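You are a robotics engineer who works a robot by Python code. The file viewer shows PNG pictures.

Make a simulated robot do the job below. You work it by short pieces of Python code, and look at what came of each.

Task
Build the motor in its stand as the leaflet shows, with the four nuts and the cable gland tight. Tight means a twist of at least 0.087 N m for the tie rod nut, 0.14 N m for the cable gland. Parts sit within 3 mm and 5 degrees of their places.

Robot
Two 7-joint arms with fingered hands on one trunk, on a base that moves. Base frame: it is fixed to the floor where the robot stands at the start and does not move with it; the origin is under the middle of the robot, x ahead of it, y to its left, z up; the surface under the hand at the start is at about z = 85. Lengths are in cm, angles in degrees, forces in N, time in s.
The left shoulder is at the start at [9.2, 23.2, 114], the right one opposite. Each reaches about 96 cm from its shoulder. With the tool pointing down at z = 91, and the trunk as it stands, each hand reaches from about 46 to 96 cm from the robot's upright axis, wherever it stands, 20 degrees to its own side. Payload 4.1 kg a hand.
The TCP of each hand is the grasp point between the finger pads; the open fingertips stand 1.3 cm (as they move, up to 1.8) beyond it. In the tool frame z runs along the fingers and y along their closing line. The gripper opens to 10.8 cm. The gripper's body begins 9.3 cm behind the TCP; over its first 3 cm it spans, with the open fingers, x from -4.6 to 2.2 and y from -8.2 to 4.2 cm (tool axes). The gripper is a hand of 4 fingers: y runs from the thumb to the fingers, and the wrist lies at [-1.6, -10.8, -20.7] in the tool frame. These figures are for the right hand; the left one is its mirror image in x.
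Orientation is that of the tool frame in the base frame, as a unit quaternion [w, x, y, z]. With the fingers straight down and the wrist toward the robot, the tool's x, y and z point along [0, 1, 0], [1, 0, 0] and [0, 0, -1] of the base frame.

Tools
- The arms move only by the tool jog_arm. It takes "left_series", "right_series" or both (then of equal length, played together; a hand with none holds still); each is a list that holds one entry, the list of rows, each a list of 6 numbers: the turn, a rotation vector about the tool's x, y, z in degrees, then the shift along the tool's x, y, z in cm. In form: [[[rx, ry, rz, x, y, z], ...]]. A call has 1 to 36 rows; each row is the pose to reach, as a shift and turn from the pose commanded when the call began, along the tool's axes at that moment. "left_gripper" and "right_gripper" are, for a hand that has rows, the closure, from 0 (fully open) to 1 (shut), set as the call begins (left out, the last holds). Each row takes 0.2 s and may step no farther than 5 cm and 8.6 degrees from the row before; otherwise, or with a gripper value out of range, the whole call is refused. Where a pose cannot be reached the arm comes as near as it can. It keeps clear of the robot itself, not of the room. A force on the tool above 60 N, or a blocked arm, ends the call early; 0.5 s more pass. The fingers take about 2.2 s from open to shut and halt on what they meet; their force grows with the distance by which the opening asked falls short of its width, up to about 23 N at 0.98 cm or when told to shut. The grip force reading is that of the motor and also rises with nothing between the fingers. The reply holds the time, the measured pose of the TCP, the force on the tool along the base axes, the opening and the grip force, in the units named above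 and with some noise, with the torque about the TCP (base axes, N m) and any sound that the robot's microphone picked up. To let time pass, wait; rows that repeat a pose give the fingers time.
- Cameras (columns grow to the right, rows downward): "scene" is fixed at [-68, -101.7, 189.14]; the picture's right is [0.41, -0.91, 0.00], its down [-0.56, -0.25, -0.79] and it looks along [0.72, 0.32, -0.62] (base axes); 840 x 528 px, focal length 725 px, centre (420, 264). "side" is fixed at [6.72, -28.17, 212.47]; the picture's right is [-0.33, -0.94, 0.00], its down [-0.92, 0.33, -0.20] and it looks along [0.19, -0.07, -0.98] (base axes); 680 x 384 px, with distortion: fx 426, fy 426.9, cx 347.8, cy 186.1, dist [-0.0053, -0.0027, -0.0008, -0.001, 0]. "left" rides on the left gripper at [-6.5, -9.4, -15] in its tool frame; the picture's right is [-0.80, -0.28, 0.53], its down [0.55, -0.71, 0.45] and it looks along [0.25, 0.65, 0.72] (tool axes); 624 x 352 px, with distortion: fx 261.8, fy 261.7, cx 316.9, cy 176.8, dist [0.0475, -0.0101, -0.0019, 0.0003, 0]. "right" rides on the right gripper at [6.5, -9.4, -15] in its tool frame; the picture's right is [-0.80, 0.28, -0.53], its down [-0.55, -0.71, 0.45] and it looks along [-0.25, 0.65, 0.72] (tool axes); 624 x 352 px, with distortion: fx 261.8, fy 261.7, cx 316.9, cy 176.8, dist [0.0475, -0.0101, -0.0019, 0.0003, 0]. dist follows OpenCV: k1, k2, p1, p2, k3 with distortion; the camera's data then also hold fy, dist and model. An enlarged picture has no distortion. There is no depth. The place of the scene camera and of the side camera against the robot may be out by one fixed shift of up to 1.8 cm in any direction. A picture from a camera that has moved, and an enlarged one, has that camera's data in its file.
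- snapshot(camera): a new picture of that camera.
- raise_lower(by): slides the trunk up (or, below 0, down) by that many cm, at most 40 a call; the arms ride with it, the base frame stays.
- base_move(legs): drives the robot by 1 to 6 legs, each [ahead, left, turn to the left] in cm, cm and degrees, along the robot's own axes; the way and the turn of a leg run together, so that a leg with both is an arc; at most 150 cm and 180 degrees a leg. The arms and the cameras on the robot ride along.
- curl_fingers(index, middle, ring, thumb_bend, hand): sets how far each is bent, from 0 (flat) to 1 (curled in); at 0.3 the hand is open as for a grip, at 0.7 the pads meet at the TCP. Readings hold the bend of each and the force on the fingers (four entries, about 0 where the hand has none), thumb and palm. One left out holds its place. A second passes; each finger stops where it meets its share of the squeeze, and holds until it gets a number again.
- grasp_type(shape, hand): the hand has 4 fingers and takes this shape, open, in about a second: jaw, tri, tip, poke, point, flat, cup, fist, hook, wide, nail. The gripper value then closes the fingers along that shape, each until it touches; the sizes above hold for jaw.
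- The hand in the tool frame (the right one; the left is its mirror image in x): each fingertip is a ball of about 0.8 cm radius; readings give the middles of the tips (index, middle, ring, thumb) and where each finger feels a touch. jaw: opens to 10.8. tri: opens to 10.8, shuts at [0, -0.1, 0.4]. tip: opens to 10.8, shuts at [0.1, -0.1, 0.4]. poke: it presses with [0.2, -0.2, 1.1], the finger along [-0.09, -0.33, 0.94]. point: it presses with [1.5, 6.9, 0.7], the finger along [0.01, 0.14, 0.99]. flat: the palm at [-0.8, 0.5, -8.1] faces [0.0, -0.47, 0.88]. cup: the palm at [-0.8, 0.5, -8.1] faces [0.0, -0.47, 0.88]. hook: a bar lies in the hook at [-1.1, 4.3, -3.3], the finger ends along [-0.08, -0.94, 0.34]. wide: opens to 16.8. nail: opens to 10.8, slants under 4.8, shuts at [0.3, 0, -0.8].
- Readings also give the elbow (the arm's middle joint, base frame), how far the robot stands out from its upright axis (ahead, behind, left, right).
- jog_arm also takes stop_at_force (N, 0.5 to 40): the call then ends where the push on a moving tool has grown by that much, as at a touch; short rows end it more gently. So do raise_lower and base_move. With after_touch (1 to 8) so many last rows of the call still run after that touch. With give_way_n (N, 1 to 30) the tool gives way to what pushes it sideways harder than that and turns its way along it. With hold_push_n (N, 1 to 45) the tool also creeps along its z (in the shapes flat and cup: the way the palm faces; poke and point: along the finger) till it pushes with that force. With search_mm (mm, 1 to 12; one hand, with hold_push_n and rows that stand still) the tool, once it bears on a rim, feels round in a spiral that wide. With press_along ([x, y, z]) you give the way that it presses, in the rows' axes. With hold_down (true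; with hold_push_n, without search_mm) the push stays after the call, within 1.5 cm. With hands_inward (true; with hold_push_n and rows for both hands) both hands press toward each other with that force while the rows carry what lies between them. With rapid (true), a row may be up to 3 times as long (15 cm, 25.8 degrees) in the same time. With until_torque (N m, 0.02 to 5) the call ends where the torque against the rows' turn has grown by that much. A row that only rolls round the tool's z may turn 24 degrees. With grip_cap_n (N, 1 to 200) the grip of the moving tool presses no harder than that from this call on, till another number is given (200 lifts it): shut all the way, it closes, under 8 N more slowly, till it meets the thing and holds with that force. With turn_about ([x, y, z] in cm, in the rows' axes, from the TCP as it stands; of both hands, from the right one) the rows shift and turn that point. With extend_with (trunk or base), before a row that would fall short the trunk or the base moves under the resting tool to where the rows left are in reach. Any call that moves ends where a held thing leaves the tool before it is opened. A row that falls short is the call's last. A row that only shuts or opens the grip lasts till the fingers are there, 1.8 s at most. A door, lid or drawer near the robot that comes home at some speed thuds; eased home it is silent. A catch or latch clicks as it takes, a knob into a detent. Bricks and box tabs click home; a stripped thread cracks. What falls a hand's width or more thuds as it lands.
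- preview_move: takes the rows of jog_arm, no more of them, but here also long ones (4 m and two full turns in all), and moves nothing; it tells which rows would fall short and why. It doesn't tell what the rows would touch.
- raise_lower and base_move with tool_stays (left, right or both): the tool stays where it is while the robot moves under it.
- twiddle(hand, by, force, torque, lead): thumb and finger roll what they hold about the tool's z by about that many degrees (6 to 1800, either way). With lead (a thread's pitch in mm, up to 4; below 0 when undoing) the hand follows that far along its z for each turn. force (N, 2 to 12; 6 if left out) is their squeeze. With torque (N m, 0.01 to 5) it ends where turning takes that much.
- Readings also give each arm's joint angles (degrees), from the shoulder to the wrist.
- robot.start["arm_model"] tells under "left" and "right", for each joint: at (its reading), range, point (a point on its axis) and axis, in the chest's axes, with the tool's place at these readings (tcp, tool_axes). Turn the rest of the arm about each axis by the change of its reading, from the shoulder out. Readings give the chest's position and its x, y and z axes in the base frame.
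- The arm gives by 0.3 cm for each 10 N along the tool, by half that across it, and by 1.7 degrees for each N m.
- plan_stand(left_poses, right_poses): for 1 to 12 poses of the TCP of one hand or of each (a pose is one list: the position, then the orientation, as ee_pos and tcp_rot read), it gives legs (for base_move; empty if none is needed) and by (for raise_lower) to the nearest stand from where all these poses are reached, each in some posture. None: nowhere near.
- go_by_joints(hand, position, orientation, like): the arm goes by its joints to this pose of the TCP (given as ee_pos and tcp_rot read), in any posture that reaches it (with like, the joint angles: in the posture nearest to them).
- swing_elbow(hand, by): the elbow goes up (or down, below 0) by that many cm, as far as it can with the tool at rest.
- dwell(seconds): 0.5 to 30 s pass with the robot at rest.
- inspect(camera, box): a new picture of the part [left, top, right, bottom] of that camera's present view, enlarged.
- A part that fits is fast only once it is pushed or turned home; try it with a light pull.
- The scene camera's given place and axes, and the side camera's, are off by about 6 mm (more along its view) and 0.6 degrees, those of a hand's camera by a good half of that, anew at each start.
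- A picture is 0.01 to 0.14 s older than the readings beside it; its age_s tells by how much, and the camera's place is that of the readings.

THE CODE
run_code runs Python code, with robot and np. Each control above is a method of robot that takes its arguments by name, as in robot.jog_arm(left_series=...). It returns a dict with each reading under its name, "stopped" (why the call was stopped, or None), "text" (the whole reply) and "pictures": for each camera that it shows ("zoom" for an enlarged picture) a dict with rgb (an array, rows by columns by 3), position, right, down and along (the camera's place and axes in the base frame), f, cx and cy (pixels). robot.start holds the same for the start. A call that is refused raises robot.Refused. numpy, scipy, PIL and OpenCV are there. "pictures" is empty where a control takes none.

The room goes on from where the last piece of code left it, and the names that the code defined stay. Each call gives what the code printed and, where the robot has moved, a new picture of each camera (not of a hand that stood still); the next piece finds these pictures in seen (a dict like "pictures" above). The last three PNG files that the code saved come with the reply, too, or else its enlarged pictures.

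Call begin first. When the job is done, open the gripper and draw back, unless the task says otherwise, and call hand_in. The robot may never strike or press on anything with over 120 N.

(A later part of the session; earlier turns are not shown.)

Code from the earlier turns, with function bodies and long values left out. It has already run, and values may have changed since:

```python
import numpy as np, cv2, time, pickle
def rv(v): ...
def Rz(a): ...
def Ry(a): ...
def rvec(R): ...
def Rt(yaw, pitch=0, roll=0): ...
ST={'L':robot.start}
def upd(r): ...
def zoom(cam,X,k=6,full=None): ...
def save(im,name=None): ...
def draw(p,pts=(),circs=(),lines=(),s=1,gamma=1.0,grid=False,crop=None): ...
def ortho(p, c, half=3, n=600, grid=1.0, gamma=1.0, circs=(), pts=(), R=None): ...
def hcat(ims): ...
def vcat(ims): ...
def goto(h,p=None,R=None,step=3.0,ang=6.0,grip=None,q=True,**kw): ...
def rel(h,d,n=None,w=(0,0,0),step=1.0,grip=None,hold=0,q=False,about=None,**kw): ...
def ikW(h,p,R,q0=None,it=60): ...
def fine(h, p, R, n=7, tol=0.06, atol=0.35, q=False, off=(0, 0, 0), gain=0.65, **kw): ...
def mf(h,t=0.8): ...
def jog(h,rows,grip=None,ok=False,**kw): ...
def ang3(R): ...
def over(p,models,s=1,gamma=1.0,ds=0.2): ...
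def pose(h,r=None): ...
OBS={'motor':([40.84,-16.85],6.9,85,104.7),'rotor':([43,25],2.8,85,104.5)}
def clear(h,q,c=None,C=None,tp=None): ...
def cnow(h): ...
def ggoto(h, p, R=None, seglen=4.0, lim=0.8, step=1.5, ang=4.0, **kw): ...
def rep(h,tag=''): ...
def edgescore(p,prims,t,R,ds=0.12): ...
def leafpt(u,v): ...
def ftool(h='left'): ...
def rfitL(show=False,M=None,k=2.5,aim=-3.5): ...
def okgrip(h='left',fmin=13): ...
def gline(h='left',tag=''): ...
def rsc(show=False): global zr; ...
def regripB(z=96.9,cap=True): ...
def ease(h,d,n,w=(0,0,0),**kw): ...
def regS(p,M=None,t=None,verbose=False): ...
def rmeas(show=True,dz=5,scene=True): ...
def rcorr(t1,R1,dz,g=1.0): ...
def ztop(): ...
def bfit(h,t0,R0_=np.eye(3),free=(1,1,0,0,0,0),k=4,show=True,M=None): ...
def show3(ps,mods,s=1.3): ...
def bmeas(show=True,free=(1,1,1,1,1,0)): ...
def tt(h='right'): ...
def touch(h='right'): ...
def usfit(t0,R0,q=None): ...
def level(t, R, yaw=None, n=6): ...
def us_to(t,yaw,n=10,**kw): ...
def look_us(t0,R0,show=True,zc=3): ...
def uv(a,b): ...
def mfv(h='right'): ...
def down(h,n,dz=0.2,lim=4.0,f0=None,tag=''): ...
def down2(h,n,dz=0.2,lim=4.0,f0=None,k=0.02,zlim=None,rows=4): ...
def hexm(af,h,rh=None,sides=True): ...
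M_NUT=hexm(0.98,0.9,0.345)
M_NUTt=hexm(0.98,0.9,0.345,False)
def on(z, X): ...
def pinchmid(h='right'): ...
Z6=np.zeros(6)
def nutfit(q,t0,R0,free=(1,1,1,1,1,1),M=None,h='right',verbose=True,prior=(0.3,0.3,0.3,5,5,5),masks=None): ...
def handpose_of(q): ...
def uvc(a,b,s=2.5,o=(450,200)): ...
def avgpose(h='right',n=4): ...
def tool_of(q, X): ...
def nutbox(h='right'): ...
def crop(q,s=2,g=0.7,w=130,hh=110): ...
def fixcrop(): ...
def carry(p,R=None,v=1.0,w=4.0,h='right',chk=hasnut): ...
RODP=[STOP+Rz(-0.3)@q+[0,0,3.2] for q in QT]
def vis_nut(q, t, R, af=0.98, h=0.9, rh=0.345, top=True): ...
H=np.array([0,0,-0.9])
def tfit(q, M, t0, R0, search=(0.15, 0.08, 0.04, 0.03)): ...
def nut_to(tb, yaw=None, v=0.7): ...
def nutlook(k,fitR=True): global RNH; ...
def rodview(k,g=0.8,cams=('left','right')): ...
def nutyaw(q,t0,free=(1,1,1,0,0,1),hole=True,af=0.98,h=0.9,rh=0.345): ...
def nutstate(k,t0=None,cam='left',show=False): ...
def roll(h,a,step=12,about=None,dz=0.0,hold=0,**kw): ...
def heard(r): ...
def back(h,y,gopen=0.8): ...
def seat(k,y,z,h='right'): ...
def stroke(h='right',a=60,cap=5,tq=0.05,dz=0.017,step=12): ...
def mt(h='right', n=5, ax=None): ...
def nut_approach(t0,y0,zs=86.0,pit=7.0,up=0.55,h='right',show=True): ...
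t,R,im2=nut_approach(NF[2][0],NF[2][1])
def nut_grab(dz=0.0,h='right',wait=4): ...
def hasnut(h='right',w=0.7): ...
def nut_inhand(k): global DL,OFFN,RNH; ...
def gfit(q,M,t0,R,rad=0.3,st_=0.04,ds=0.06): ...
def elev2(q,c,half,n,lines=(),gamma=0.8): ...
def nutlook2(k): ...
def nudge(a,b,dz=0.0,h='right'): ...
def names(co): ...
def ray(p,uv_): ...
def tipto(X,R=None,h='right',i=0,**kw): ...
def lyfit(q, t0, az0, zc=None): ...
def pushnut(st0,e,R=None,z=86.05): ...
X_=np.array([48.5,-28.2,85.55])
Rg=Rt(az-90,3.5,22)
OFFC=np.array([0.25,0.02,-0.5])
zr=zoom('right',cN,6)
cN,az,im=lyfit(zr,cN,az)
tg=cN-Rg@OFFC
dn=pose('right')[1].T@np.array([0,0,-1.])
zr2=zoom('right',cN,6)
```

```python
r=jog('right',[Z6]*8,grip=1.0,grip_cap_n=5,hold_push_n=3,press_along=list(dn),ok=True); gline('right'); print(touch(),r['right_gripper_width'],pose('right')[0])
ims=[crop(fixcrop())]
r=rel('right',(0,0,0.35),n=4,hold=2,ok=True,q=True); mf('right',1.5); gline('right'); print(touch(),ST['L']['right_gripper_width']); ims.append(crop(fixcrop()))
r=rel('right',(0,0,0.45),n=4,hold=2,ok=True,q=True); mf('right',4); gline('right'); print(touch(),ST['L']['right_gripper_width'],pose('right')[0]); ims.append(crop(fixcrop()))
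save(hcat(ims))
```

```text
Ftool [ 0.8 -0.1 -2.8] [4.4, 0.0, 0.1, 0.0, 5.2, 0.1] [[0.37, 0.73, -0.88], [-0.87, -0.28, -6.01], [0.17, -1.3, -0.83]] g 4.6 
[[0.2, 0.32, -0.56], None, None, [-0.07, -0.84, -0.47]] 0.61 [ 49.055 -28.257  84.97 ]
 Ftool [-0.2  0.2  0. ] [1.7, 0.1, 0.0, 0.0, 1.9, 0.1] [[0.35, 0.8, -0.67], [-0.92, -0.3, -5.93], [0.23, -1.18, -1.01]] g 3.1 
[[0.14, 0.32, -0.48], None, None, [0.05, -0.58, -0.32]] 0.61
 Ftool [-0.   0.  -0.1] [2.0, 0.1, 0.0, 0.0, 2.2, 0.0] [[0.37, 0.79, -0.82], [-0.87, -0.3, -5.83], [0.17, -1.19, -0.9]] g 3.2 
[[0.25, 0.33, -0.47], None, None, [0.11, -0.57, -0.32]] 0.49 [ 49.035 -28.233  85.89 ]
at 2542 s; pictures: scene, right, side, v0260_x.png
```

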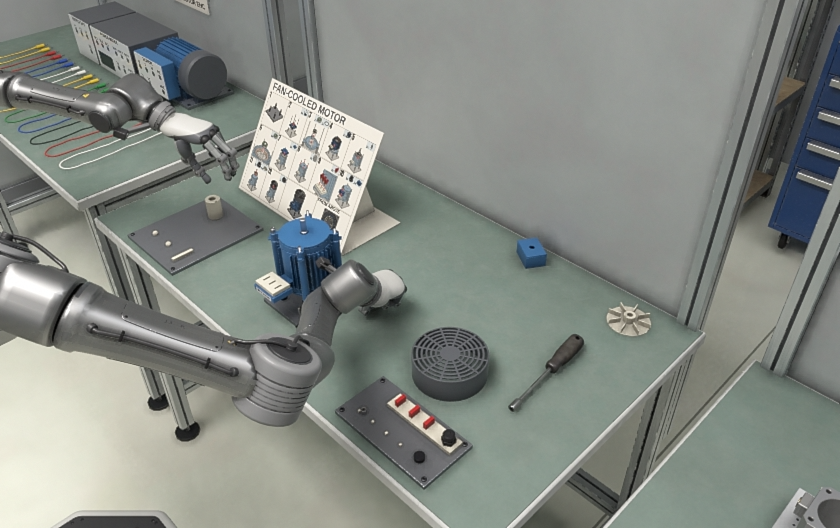

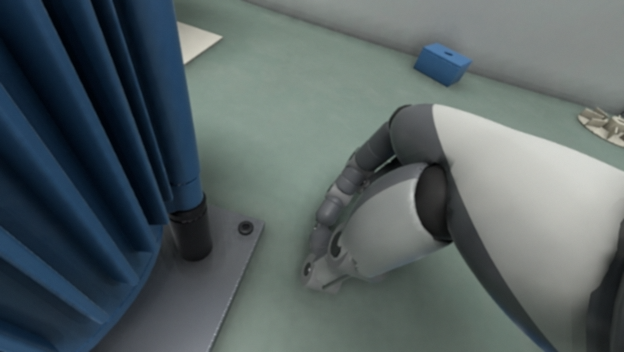

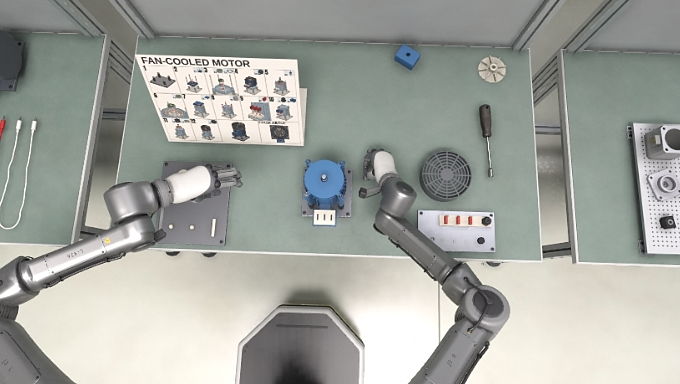

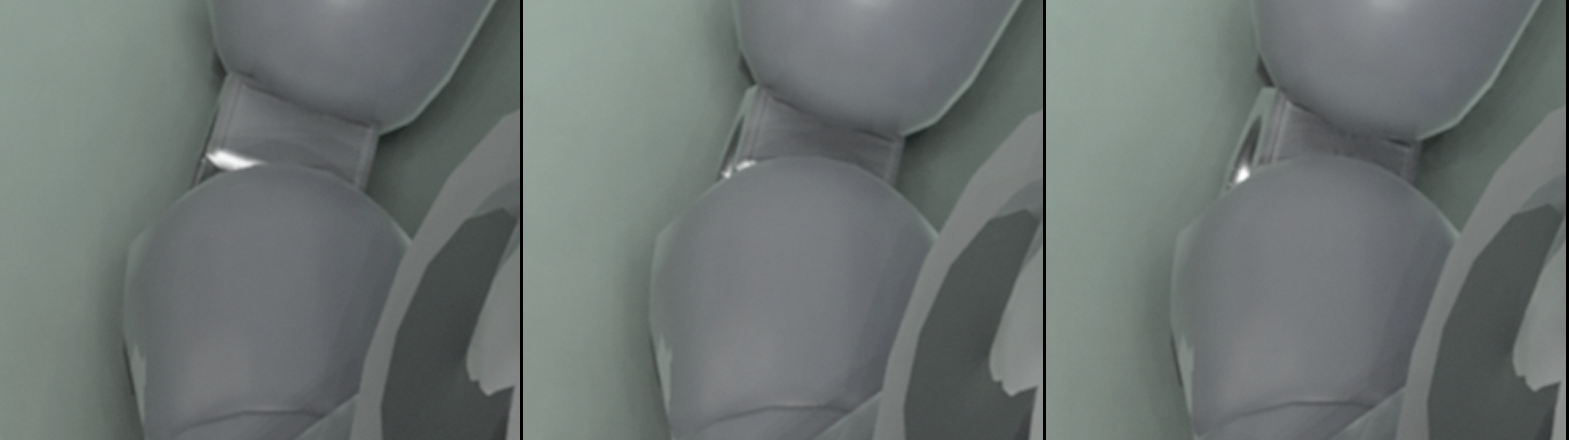

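```python
ims=[]
r=jog('right',[Z6]*8,grip=1.0,grip_cap_n=7,ok=True); gline('right'); print(touch(),r['right_gripper_width']); ims.append(crop(fixcrop()))
mf('right',5); gline('right'); print(touch(),ST['L']['right_gripper_width']); ims.append(crop(fixcrop()))
mf('right',8); gline('right'); print(touch(),ST['L']['right_gripper_width']); ims.append(crop(fixcrop()))
save(hcat(ims))
```

```text
Ftool [0.  0.  0.2] [2.1, 0.0, 0.0, 0.1, 2.5, 0.1] [[0.37, 0.79, -0.82], [-0.87, -0.3, -5.83], [0.17, -1.19, -0.9]] g 3.4 
[[0.23, 0.26, -0.48], None, None, [0.07, -0.61, -0.25]] 0.46
 Ftool [-0.  0. -0.] [2.2, 0.1, 0.0, 0.0, 2.4, 0.0] [[0.37, 0.79, -0.82], [-0.87, -0.3, -5.83], [0.17, -1.19, -0.9]] g 3.2 
[[0.16, 0.34, -0.5], None, None, [0.09, -0.59, -0.39]] 0.46
 Ftool [-0.  -0.   0.1] [2.1, 0.1, 0.0, 0.1, 2.3, 0.1] [[0.37, 0.79, -0.82], [-0.87, -0.3, -5.83], [0.17, -1.19, -0.9]] g 3.4 
[[0.25, 0.43, -0.54], None, None, [0.08, -0.62, -0.3]] 0.46
at 2557 s; pictures: scene, side, v0261_x.png
```

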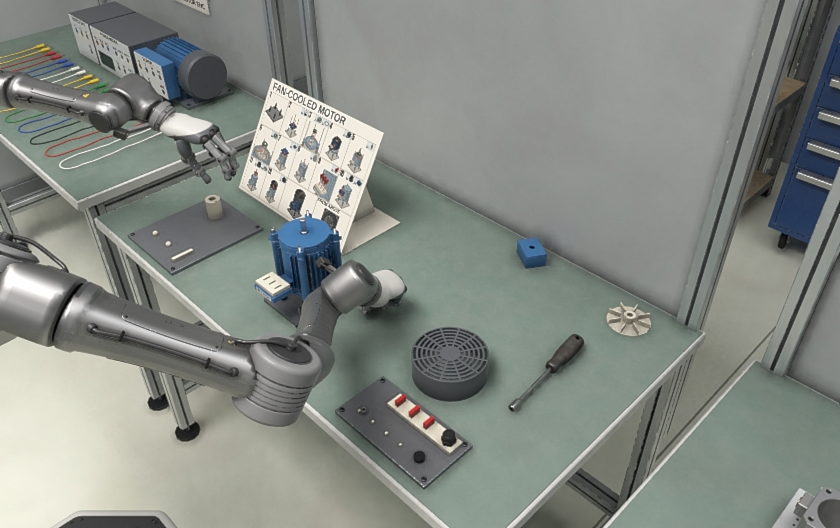

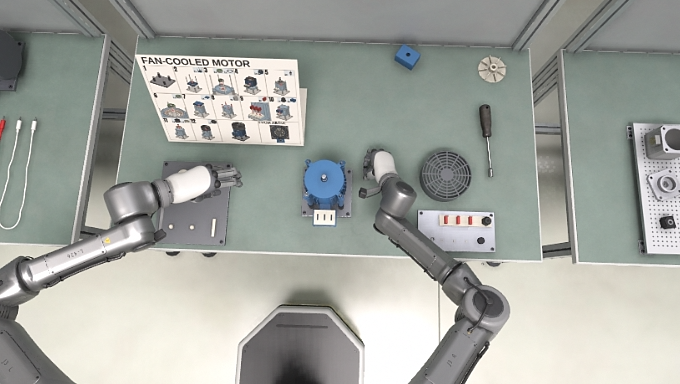

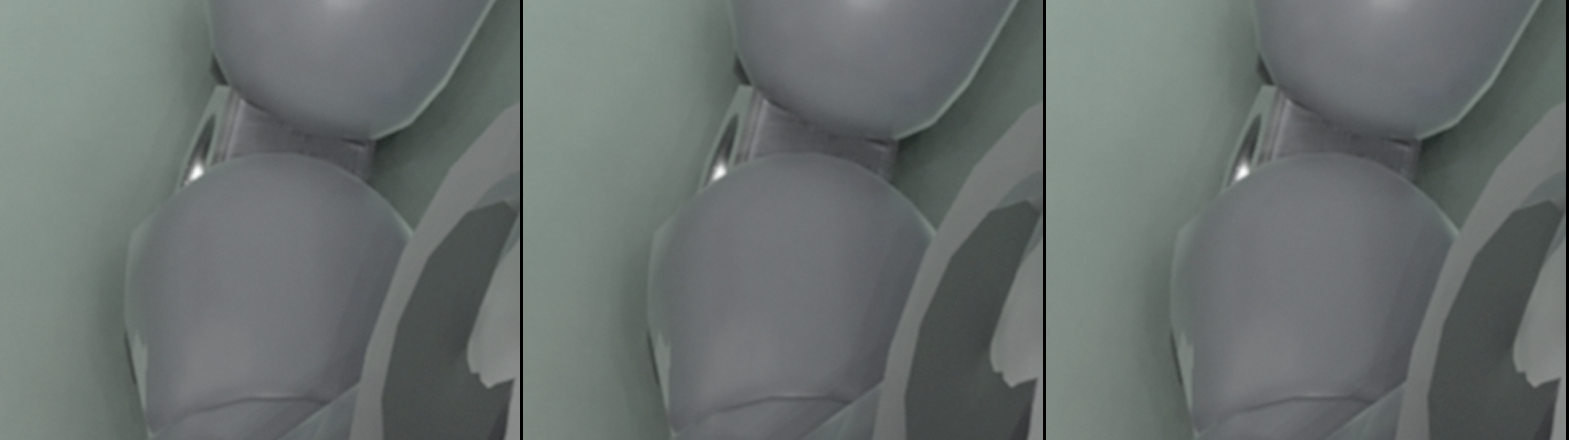

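```python
def Rhz(az,tilt=0.0):
    a=np.radians(az); z=np.array([np.cos(a),np.sin(a),0]); x=np.array([0,0,1.]); R=np.c_[x,np.cross(z,x),z]
    return R@Ry(tilt)
def hasnut2(h='right'): return hasnut(h,0.6)
P,Rh=pose('right')
carry(P+[1,-5,1.0],v=1.0,chk=hasnut2); ims=[crop(fixcrop())]
carry([50,-33,98],Rt(0,3,45),v=1.5,chk=hasnut2); print(cnow('right'))
carry([48,-29,108.5],Rhz(105),v=1.5,chk=hasnut2); print(cnow('right'),ST['L']['right_joint angles']); ims.append(crop(fixcrop()))
mf('right',0.5); P,Rh=pose('right'); tn=P+Rh@np.array([0.25,-0.1,-0.15])
zl=zoom('left',tn,6); zd=zoom('side',tn,6); zs=zoom('scene',tn,6)
save(vcat([hcat(ims+[crop(zs)]),hcat([crop(zl,3),crop(zd,3)])]))
```

```text
carry [ 49.99 -33.26  86.67]  [] [[0.23, 0.35, -0.49], None, None, [0.01, -0.55, -0.32]] 2.0 2.4
carry [ 49.92 -33.12  97.95]  [] [[0.22, 0.36, -0.37], None, None, [0.07, -0.57, -0.38]] 2.2 2.5
right {'leafA': 38.3, 'leafH': 25.3, 'wall': 35.5, 'table': 14.7, 'motor': 17.1, 'rotor': 66.1} elb [ 11.7 -56.7 132.3]
{'leafA': 38.3, 'leafH': 25.3, 'wall': 35.5, 'table': 14.7, 'motor': 17.1, 'rotor': 66.1}
carry [ 48.04 -29.03 108.49]  [] [[0.16, 0.26, -0.4], None, None, [0.1, -0.64, -0.28]] 2.1 2.3
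right {'leafA': 37.4, 'leafH': 24.5, 'wall': 36.1, 'table': 9.7, 'motor': 18.4, 'rotor': 67.0} elb [ 15.2 -52.5 127.5]
{'leafA': 37.4, 'leafH': 24.5, 'wall': 36.1, 'table': 9.7, 'motor': 18.4, 'rotor': 67.0} [71.9, 54.4, -119.3, 65.0, 54.5, 67.6, 124.6]
at 2568 s; pictures: scene, right, side, v0262_x.png
```

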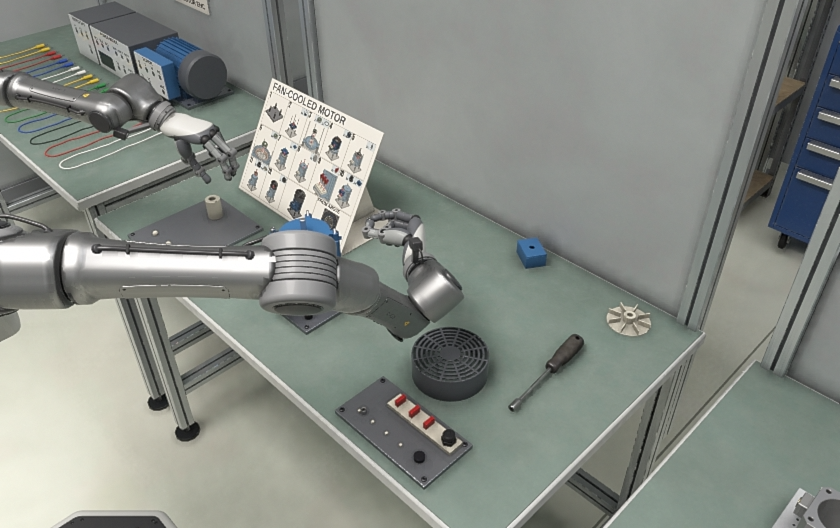

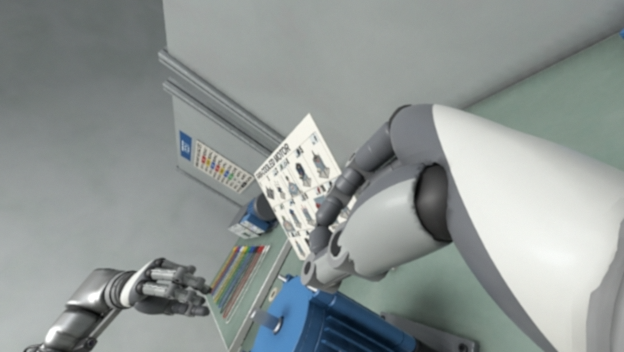

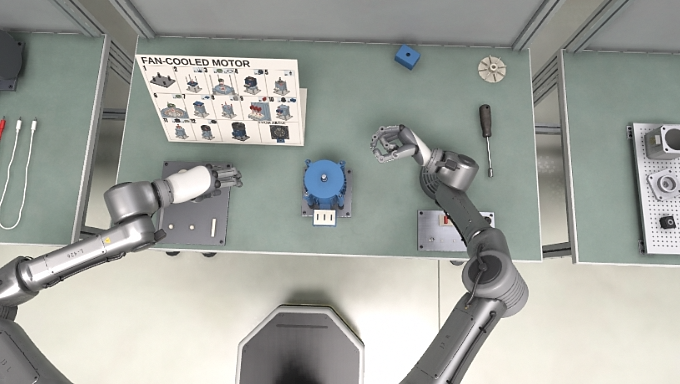

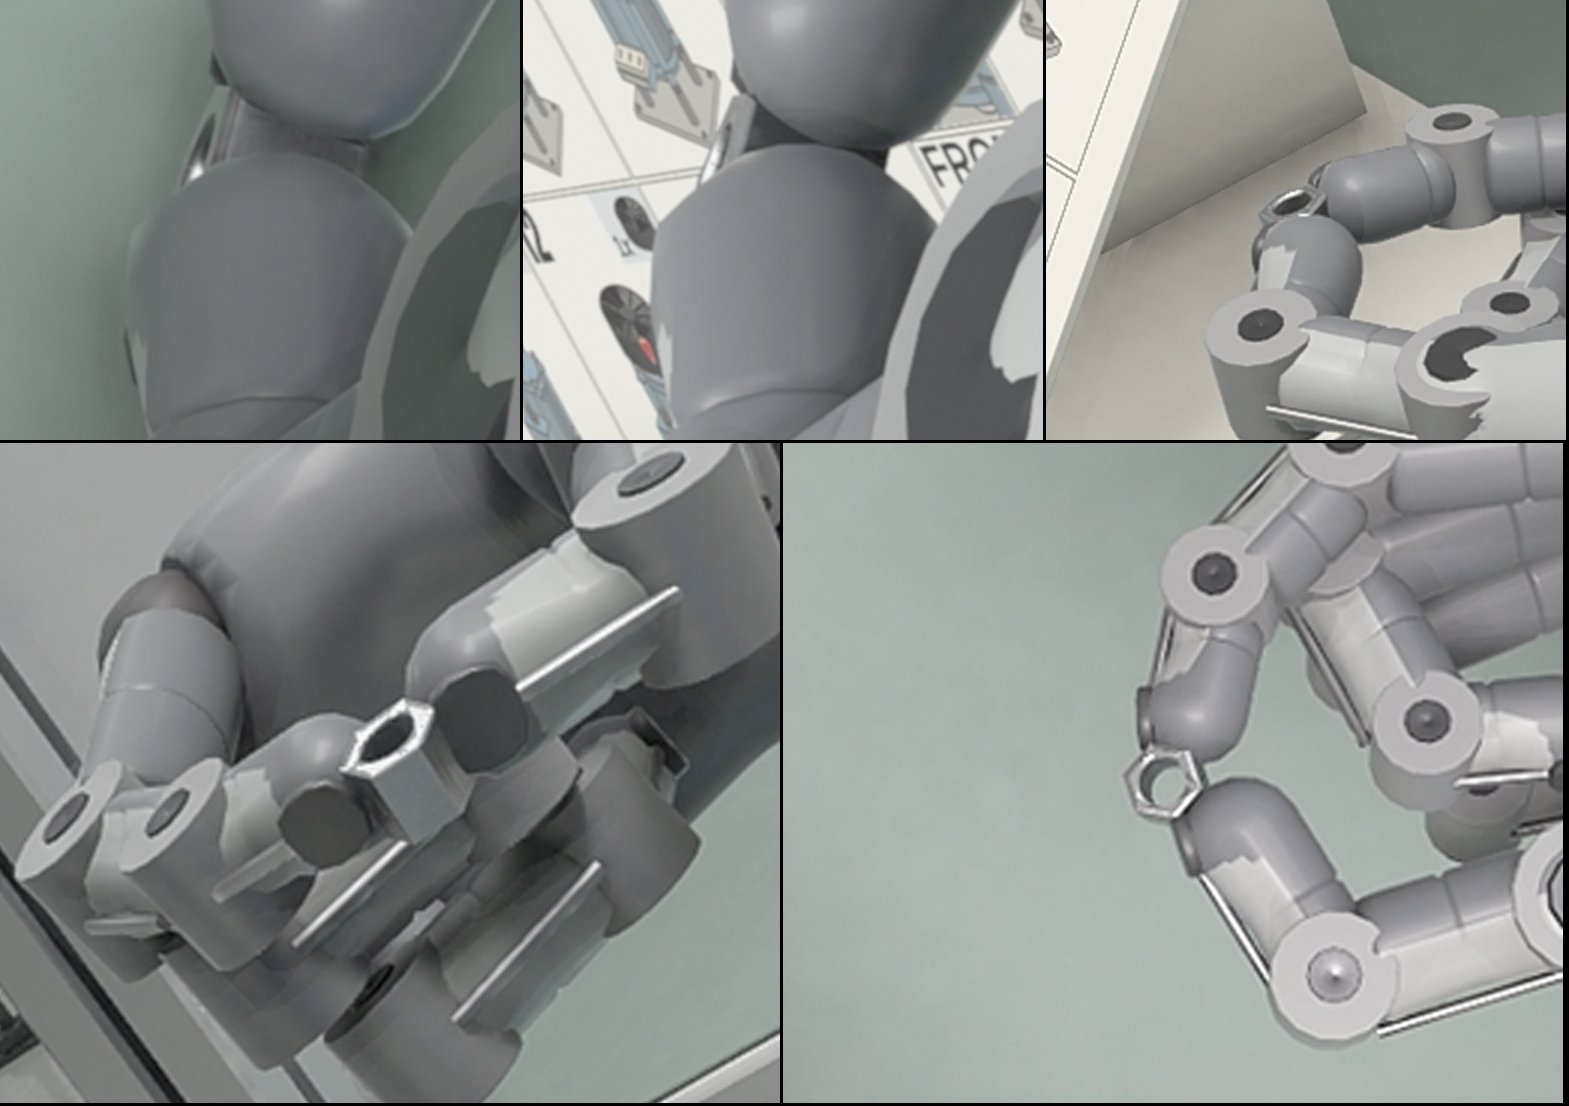

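```python
OBS['cover']=([46.5,-52.5],7.4,85,90.5)
q0=np.array(ST['L']['right_joint angles']); tgt=np.array([45.2,-21.3,104.2])
o_=ikW('right',tgt,Rhz(115),q0); print(o_)
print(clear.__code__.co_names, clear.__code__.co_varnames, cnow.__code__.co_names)
for seed in (q0,[40,50,-60,80,20,60,100],[30,40,-20,80,0,50,100],[20,30,10,80,-30,50,100],[30,50,-35,90,150,-60,0],[30,30,-20,90,170,-60,-60],[60,50,-90,70,-140,-60,-50]):
    o_=ikW('right',tgt,Rhz(115),np.array(seed,float)); qq=o_[0] if isinstance(o_,tuple) else o_
    print(np.round(qq),o_[1:] if isinstance(o_,tuple) else '',clear('right',qq))
```

```text
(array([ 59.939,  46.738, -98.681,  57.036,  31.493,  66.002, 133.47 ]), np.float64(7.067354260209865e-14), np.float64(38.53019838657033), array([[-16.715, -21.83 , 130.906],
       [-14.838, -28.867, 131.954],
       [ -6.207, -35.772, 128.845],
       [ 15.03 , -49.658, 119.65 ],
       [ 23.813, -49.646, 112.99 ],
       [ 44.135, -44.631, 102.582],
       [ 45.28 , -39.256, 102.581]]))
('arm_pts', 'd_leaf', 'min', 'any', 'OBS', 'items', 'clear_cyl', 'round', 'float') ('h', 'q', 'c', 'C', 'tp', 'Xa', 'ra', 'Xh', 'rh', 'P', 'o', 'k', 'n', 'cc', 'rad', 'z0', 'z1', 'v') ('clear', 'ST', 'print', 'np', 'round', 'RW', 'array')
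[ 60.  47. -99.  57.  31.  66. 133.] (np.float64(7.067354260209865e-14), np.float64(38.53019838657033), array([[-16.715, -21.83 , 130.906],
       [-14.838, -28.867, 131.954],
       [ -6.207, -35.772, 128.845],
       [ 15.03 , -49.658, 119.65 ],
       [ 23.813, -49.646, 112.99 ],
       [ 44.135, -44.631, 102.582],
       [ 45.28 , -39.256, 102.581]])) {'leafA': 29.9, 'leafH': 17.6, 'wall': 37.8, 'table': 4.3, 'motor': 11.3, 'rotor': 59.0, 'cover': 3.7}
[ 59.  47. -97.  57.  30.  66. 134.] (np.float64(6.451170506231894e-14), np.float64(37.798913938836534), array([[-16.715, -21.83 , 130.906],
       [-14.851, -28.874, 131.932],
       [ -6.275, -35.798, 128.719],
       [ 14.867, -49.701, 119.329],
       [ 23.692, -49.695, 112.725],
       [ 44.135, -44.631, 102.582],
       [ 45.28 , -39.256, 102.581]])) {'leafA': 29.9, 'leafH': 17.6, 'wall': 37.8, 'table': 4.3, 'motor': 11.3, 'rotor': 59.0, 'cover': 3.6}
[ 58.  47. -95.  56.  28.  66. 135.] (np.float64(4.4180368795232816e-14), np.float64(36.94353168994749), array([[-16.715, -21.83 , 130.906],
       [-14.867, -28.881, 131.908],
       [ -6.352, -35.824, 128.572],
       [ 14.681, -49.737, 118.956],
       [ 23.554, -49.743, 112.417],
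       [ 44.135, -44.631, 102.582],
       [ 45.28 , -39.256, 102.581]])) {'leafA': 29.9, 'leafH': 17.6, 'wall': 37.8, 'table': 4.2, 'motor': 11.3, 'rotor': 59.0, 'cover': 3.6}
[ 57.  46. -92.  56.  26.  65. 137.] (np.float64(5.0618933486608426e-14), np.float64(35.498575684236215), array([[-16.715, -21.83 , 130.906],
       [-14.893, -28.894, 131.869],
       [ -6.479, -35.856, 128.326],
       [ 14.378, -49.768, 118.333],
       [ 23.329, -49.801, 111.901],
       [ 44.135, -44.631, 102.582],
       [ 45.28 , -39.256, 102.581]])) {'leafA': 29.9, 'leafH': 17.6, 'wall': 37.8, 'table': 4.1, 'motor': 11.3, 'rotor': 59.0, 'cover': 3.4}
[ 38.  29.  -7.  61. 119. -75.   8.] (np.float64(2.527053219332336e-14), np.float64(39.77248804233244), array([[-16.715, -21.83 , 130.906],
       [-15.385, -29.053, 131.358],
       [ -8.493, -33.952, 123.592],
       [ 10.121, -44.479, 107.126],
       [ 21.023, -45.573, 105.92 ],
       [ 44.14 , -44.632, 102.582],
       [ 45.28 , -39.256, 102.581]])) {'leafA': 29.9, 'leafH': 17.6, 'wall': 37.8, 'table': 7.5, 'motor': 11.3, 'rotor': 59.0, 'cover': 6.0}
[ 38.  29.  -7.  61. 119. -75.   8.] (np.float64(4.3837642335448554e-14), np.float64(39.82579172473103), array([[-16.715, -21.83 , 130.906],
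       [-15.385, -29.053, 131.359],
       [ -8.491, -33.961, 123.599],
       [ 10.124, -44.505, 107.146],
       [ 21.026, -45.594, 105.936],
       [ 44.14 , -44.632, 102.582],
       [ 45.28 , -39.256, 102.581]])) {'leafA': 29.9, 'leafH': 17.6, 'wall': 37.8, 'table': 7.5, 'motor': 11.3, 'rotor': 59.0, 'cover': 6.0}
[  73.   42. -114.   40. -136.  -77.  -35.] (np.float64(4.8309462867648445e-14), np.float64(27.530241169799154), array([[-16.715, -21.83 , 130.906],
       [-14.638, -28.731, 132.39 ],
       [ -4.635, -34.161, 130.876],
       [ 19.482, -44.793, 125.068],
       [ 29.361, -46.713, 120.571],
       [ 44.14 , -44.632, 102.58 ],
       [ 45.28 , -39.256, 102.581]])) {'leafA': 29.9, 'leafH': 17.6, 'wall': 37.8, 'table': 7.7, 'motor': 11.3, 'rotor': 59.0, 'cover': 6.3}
at 2568 s; pictures: none, as the robot has not moved
```

```python
P,Rh=pose('right'); t0n=P+Rh@np.array([0.7,-0.15,-0.1])
c_uv=np.array([311.5+(390-390)/3,174.5+((735-443)-330)/3]); t0n=zl['position']+ray(zl,c_uv)[1]*np.linalg.norm(t0n-zl['position'])
best=None
for y in range(0,60,10):
  for tl_ in (0,10):
    R0=Rh@Ry(tl_)@Rh.T@Rz(y); Mv=vis_nut(zl,t0n,R0)+[('c',np.zeros(3),0.345)]
    t,R=nutfit(zl,t0n,R0,M=Mv,prior=(0.15,0.15,0.15,10,10,10),verbose=False); sc=edgescore(zl,Mv,t,R,ds=0.04)
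    if best is None or sc>best[0]: best=(sc,t,R,Mv)
sc,t,R,Mv=best; print(sc,t,ang3(R),'axis in tool',np.round(np.degrees(Rh.T@R[:,2]),1),Rh.T@(t-P))
td=gfit(zd,M_NUTt,t,R,rad=0.6,st_=0.06); print(td)
t2,R2=nutfit(zd,td,R,M=M_NUT[:6]+M_NUT[-1:],free=(1,1,0,0,0,1)); 
save(hcat([over(zl,[(Mv,t,R)],ds=0.05,s=3)[250:800,650:1250],over(zd,[(M_NUT,td,R)],ds=0.05,s=3)[300:850,720:1320]]))
for az in (55,70):
    Rn=Rz(az-105)@rv(rvec(Rz(ang3(R)[0])@R.T))@Rh
    o_=ikW('right',np.array([36.4,-21.2,104.0]),Rn,q0); print(az,np.round(o_[0]),o_[1],o_[2],clear('right',o_[0]))
```

```text
6.8235216 [ 47.831 -28.991 109.074] [50.96  -8.988 12.248] axis in tool [55.3 -5.2 13.9] [ 0.586 -0.193  0.092]
[ 47.767 -29.014 109.056]
fit t [ 47.77 -29.01 109.06] yaw/tilt [47.75 -8.29 12.74] inliers 75/138
55 [ 32.  58. -68. 122. 122.  57.  33.] 8.284765789184793e-14 21.692341740406178 {'leafA': 37.4, 'leafH': 27.0, 'wall': 52.0, 'table': 5.3, 'motor': 11.9, 'rotor': 53.0, 'cover': 23.8}
70 [ 37.  62. -75. 118. 108.  46.  53.] 4.517165823633007e-14 26.174783576728643 {'leafA': 37.2, 'leafH': 26.1, 'wall': 50.4, 'table': 3.6, 'motor': 12.1, 'rotor': 55.5, 'cover': 19.6}
at 2568 s; pictures: v0263_x.png
```

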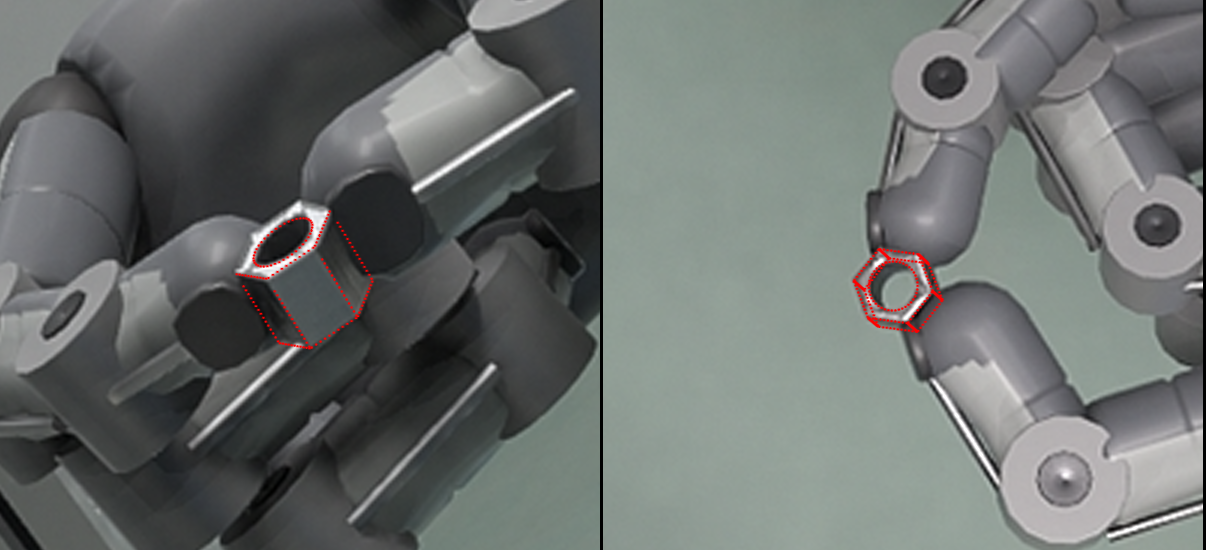

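```python
RNH=Rh.T@R; OFFN=Rh.T@(t-P); YAWN=ang3(R)[0]-105   # nut yaw minus hand azimuth
carry([42,-29,110],Rhz(80),v=1.5,chk=hasnut2); print(cnow('right'))
carry([35,-25,109],Rhz(52),v=1.5,chk=hasnut2); print(cnow('right'))
def nut_to(tb,yaw=None,v=0.7):
    P,Rh=pose('right'); Rn=Rh@RNH; y=ang3(Rn)[0] if yaw is None else yaw
    Rt_=Rz(y)@RNH.T; return carry(np.array(tb)+[0,0,0.9]-Rt_@OFFN,Rt_,v=v,chk=hasnut2)
nut_to(RODP[2]+[0,0,2.5],52+YAWN); print(cnow('right'))
nut_to(RODP[2]+[0,0,1.0],52+YAWN); print(cnow('right'),ST['L']['right_joint angles']); mf('right',0.5)
def nutlook3(k,cams=('left','side'),fitR=True):
    global RNH
    P,Rh=pose('right'); t=P+Rh@OFFN; R=Rh@RNH; ims=[]; U=[]; Rl=R
    for c in cams:
        q=zoom(c,RODP[k]+[0,0,0.3],6)
        Mv=(vis_nut(q,t,Rl) if c!='side' else M_NUT[:6])+[('c',np.zeros(3),0.345)]
        tn_=gfit(q,Mv,t,Rl,rad=0.3,st_=0.05)
        if c=='left' and fitR: tn_,Rl=nutfit(q,tn_,Rl,M=Mv,prior=(0.1,0.1,0.1,5,5,5),verbose=False)
        bot=tn_+Rl@H; d=q['position']-bot; d[2]=0; d/=np.linalg.norm(d); l=np.cross(d,[0,0,1.])
        if c=='side':
            zt=tn_[2]-(t[2]-RODP[k][2]); tipc=np.r_[bot[:2],zt]
            im=ortho(q,tipc,1.5,600,grid=0.5,gamma=0.8,circs=[(tipc,0.17)]); U.append([0,-1.]); print('side: rod tip expected at',np.round(tipc,2))
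        else:
            L=[(bot+s*l,bot+s*l+[0,0,-2.0],(255,0,0)) for s in (-0.29,0.29)]+[(tn_+Rl@m[1],tn_+Rl@m[2],(0,255,0)) for m in Mv if m[0]=='l']
            im,u=elev2(q,bot+[0,0,-0.4],1.5,600,L); U.append(u[:2])
        ims.append(im)
    print('nut ang',np.round(ang3(Rl),1),'bottom z by hand',round((t+R@H)[2],2),'picture right =',np.round(U,2))
    save(hcat(ims)); return np.array(U),Rl
UU,Rl=nutlook3(2,('left','side','right'))
```

```text
carry [ 41.87 -28.99 110.22]  [] [[0.16, 0.2, -0.39], None, None, [0.09, -0.59, -0.35]] 2.3 2.4
right {'leafA': 42.1, 'leafH': 29.8, 'wall': 44.1, 'table': 14.4, 'motor': 16.6, 'rotor': 65.2, 'cover': 16.2} elb [  5.6 -61.3 131.3]
{'leafA': 42.1, 'leafH': 29.8, 'wall': 44.1, 'table': 14.4, 'motor': 16.6, 'rotor': 65.2, 'cover': 16.2}
carry [ 35.22 -24.84 108.94]  [] [[0.19, 0.21, -0.42], None, None, [0.11, -0.58, -0.29]] 2.2 2.6
right {'leafA': 43.9, 'leafH': 32.8, 'wall': 53.8, 'table': 14.1, 'motor': 15.5, 'rotor': 58.5, 'cover': 27.0} elb [  7.7 -59.8 129.3]
{'leafA': 43.9, 'leafH': 32.8, 'wall': 53.8, 'table': 14.1, 'motor': 15.5, 'rotor': 58.5, 'cover': 27.0}
carry [ 36.58 -21.19 107.36]  [] [[0.26, 0.2, -0.41], None, None, [0.15, -0.58, -0.27]] 2.3 2.7
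right {'leafA': 38.6, 'leafH': 28.5, 'wall': 52.5, 'table': 8.9, 'motor': 11.7, 'rotor': 52.8, 'cover': 26.1} elb [  9.9 -56.6 122.4]
{'leafA': 38.6, 'leafH': 28.5, 'wall': 52.5, 'table': 8.9, 'motor': 11.7, 'rotor': 52.8, 'cover': 26.1}
carry [ 36.53 -21.24 105.8 ]  [] [[0.2, 0.19, -0.38], None, None, [0.12, -0.55, -0.32]] 2.4 2.7
right {'leafA': 38.1, 'leafH': 28.0, 'wall': 52.5, 'table': 7.5, 'motor': 11.8, 'rotor': 52.6, 'cover': 25.5} elb [ 10.2 -56.3 121.4]
{'leafA': 38.1, 'leafH': 28.0, 'wall': 52.5, 'table': 7.5, 'motor': 11.8, 'rotor': 52.6, 'cover': 25.5} [56.7, 59.0, -96.2, 126.2, 129.3, 79.1, 39.5]
side: rod tip expected at [ 36.26 -21.18 104.56]
nut ang [-4.6  1.5 -3.9] bottom z by hand 105.51 picture right = [[-0.95 -0.3 ]
 [ 0.   -1.  ]
 [ 0.39 -0.92]]
at 2578 s; pictures: scene, right, side, v0264_x.png
```

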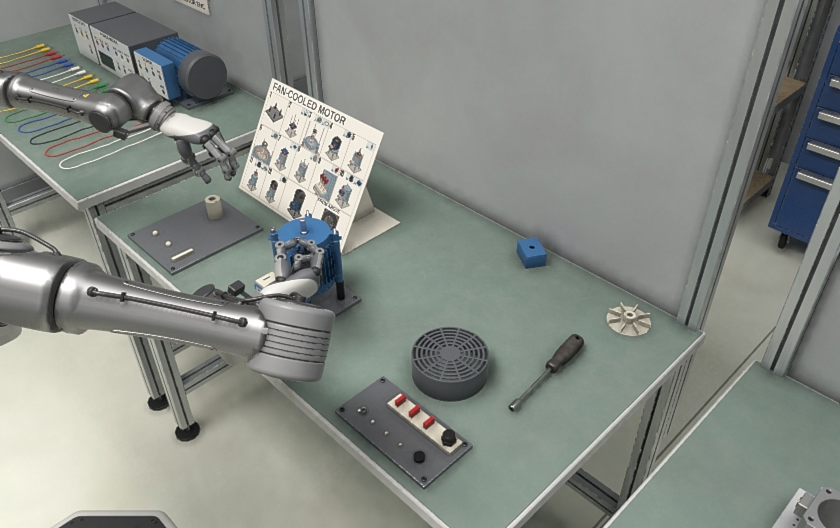

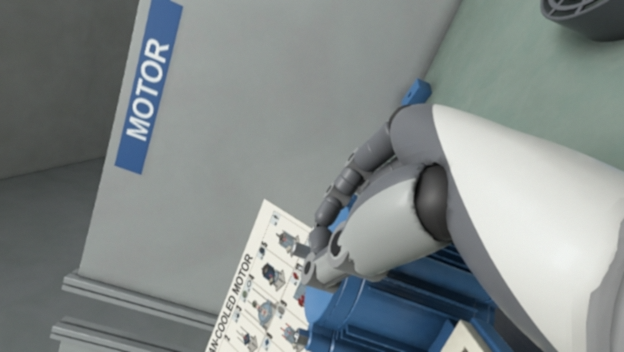

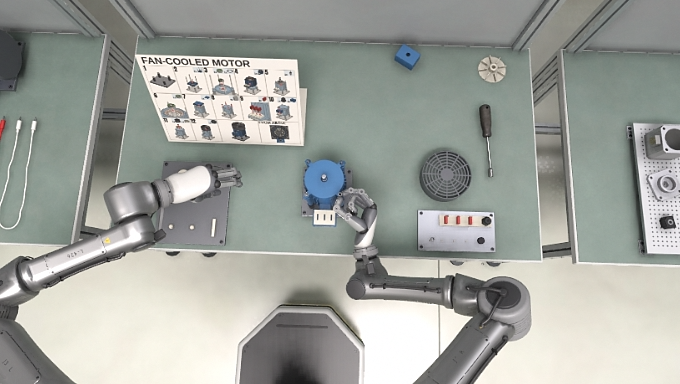

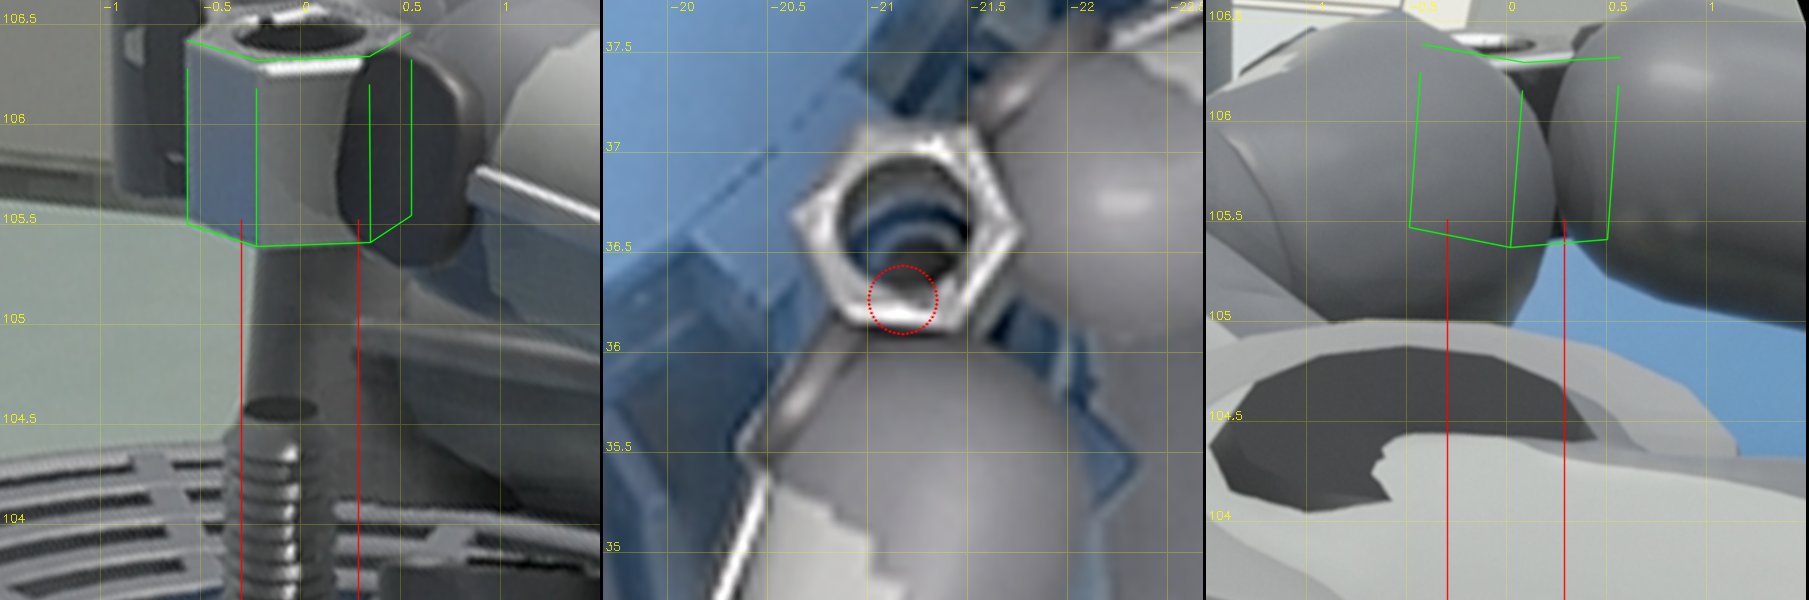

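```python
P,Rh=pose('right'); carry(P+[0.13,-0.10,-0.72],chk=hasnut2); mf('right',0.5)
UU,Rl=nutlook3(2,('left','side'))
```

```text
carry [ 36.66 -21.27 105.15]  [] [[0.25, 0.22, -0.35], None, None, [0.13, -0.5, -0.33]] 2.3 2.7
side: rod tip expected at [ 36.43 -21.27 104.56]
nut ang [-5.1  1.7 -4.1] bottom z by hand 104.87 picture right = [[-0.95 -0.3 ]
 [ 0.   -1.  ]]
at 2580 s; pictures: scene, right, side, v0265_x.png
```

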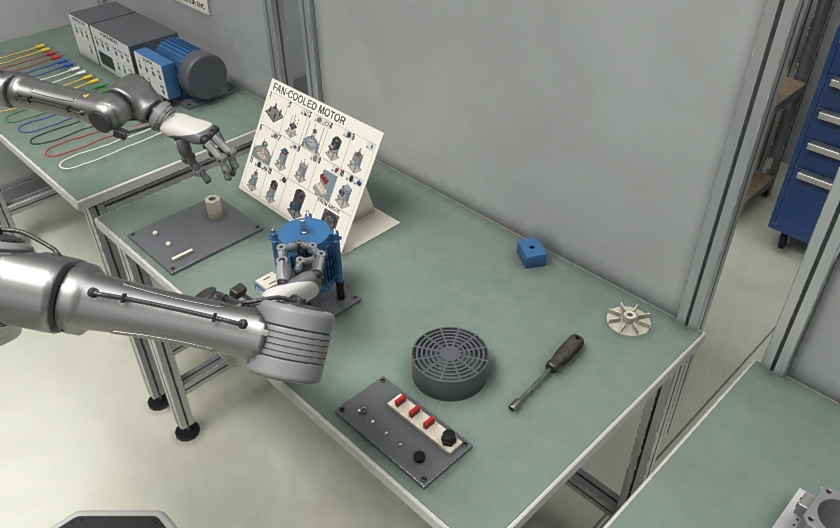

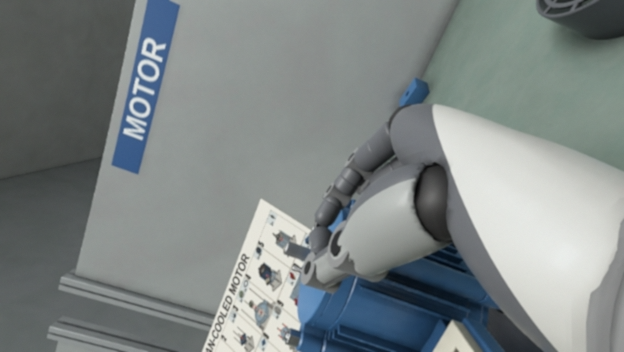

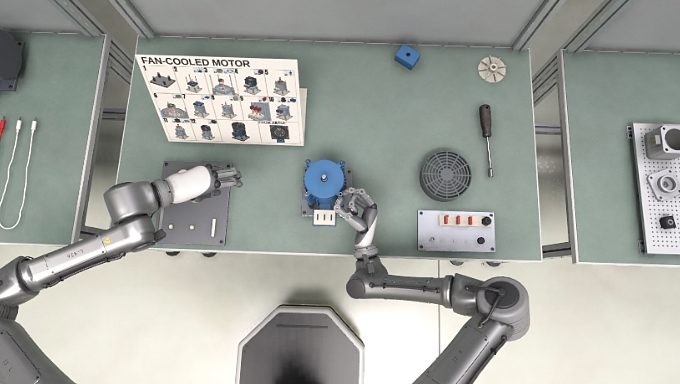

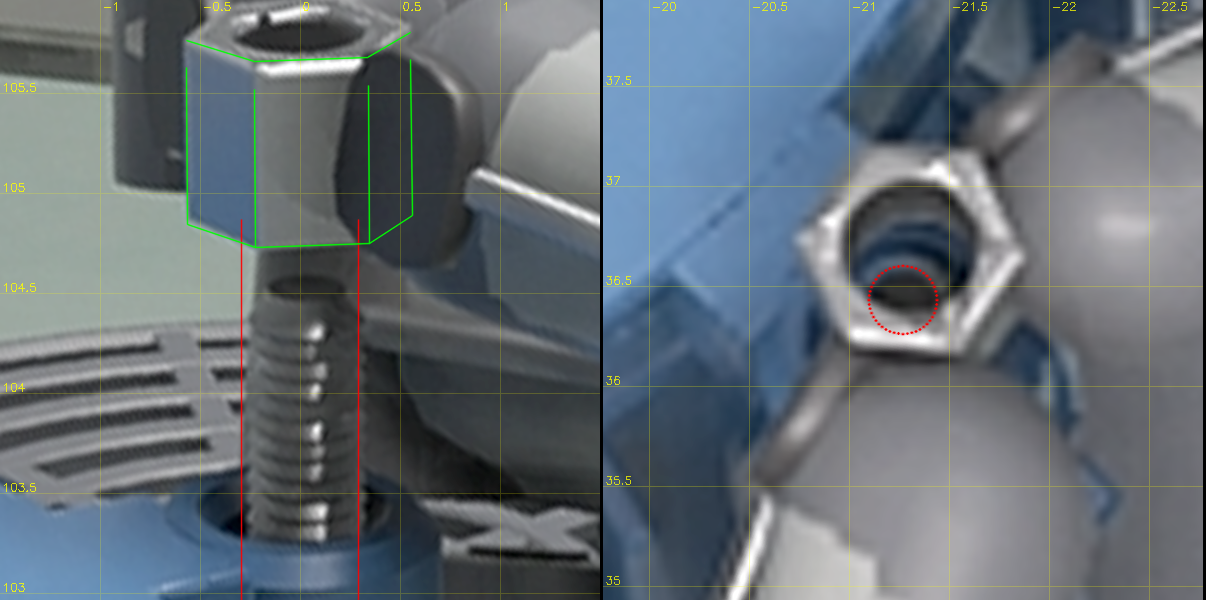

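```python
mf('right',0.8); f0=mfv()
r=rel('right',(0,0,-0.8),n=4,hold=3,ok=True); print(np.round(mfv()-f0,1),touch(),heard(r))
if hasnut2() and np.linalg.norm(mfv()-f0)<2.5: down2('right',4,0.12,3,f0,k=0.0,zlim=1.0)
save(rodview(2,cams=('left',)))
```

```text
R p [ 36.68 -21.28 104.29] ypr [151.3  44.8  63.3] F [ 1.9  0.4 -0.1] T [-0.    0.01  0.  ] w 0.21 g 3.3 stop: None
    right_touch: [[-0.07, 0.23, -0.1], -, -, [-0.35, -0.64, -0.09]]
[0.6 1.1 0.2] [[-0.07, 0.23, -0.1], None, None, [-0.35, -0.64, -0.09]] []
[ 36.69 -21.3  104.26] dF [1.  1.8 0.2] T [-0.   -0.02  0.  ] [3.5, 0.0, 0.0, 0.1, 3.4]  []
[ 36.69 -21.27 104.17] dF [ 1.1  2.8 -0.8] T [-0.02 -0.03 -0.02] [6.0, 0.0, 0.1, 0.0, 6.1]  []
at 2585 s; pictures: scene, right, side, v0266_x.png
```

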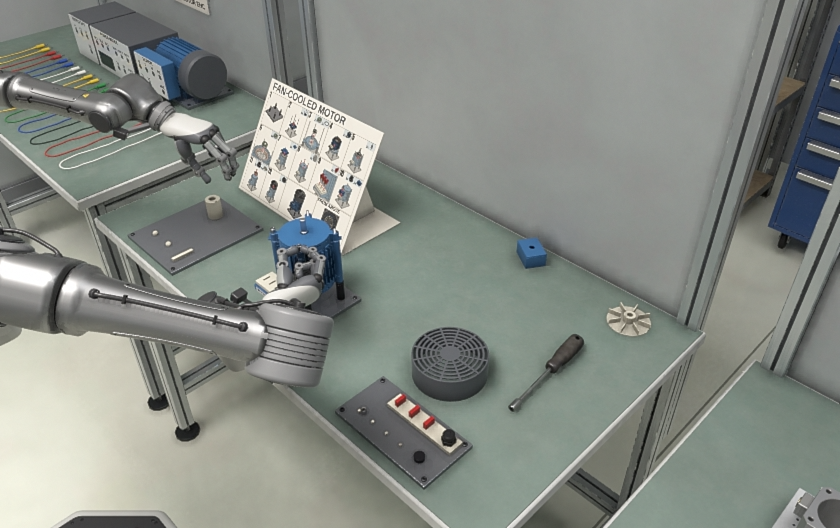

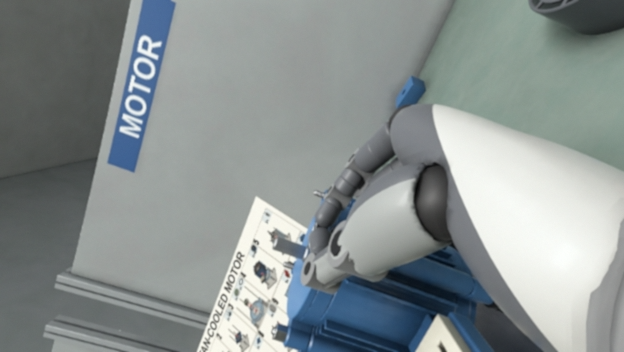

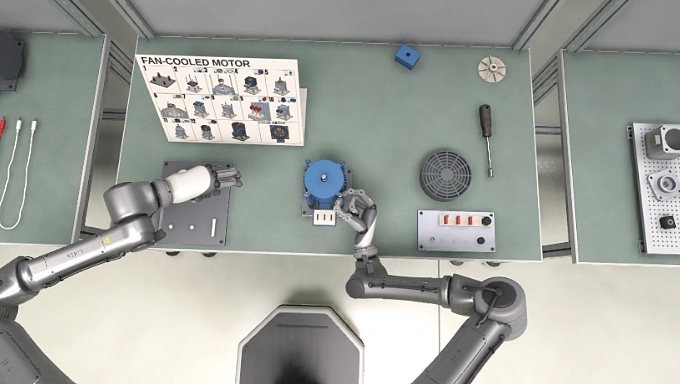

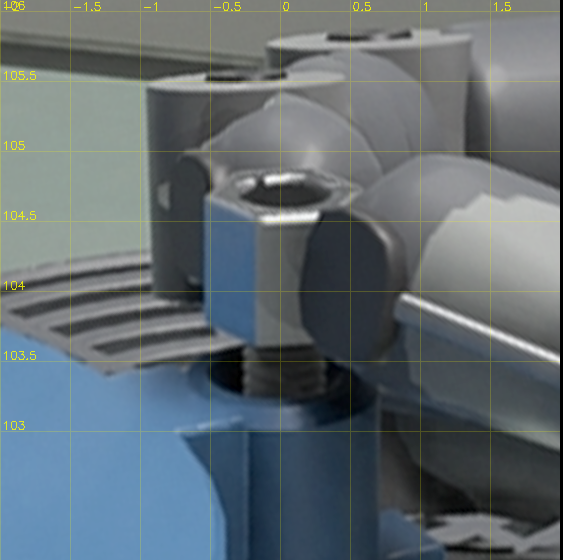

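```python
r=jog('right',[Z6]*3,grip=0.8,ok=True); P,Rh=pose('right')
rel('right',-2.0*Rh[:,2]+[0,0,0.8],step=0.7,q=True); rel('right',(0,0,6),step=1.5,q=True)
ggoto('right',np.array([35,-25,111.]),Rt(20,0,45)); ggoto('right',np.array([36.4,-21.2,109.]),Rt(60,0,0))
r=ST['L']; print(r['right_joint angles'],r['right_elbow'],r["right joints allow a turn about the tool's z of"])
t,y,im=nutstate(2,RODP[2]+[0,0.1,0.1],show=True); t2,y2,im2=nutstate(2,RODP[2]+[0,0,0.1],'right',show=True)
save(hcat([im,im2]))
```

```text
predicted tight 12 15 {'leafA': 22.2, 'leafH': 23.2, 'wall': 53.3, 'table': 0.7, 'motor': 0.8, 'rotor': 29.9, 'cover': 32.7}
right {'leafA': 25.5, 'leafH': 26.5, 'wall': 54.3, 'table': 2.0, 'motor': 3.1, 'rotor': 30.9, 'cover': 32.3} elb [  2.9 -34.6  97.4]
Traceback (most recent call last):
  File "code327", line 3, in <module>
    ggoto('right',np.array([35,-25,111.]),Rt(20,0,45)); ggoto('right',np.array([36.4,-21.2,109.]),Rt(60,0,0))
    ~~~~~^^^^^^^^^^^^^^^^^^^^^^^^^^^^^^^^^^^^^^^^^^^^^
Stop: tight
at 2601 s; pictures: scene, right, side
```

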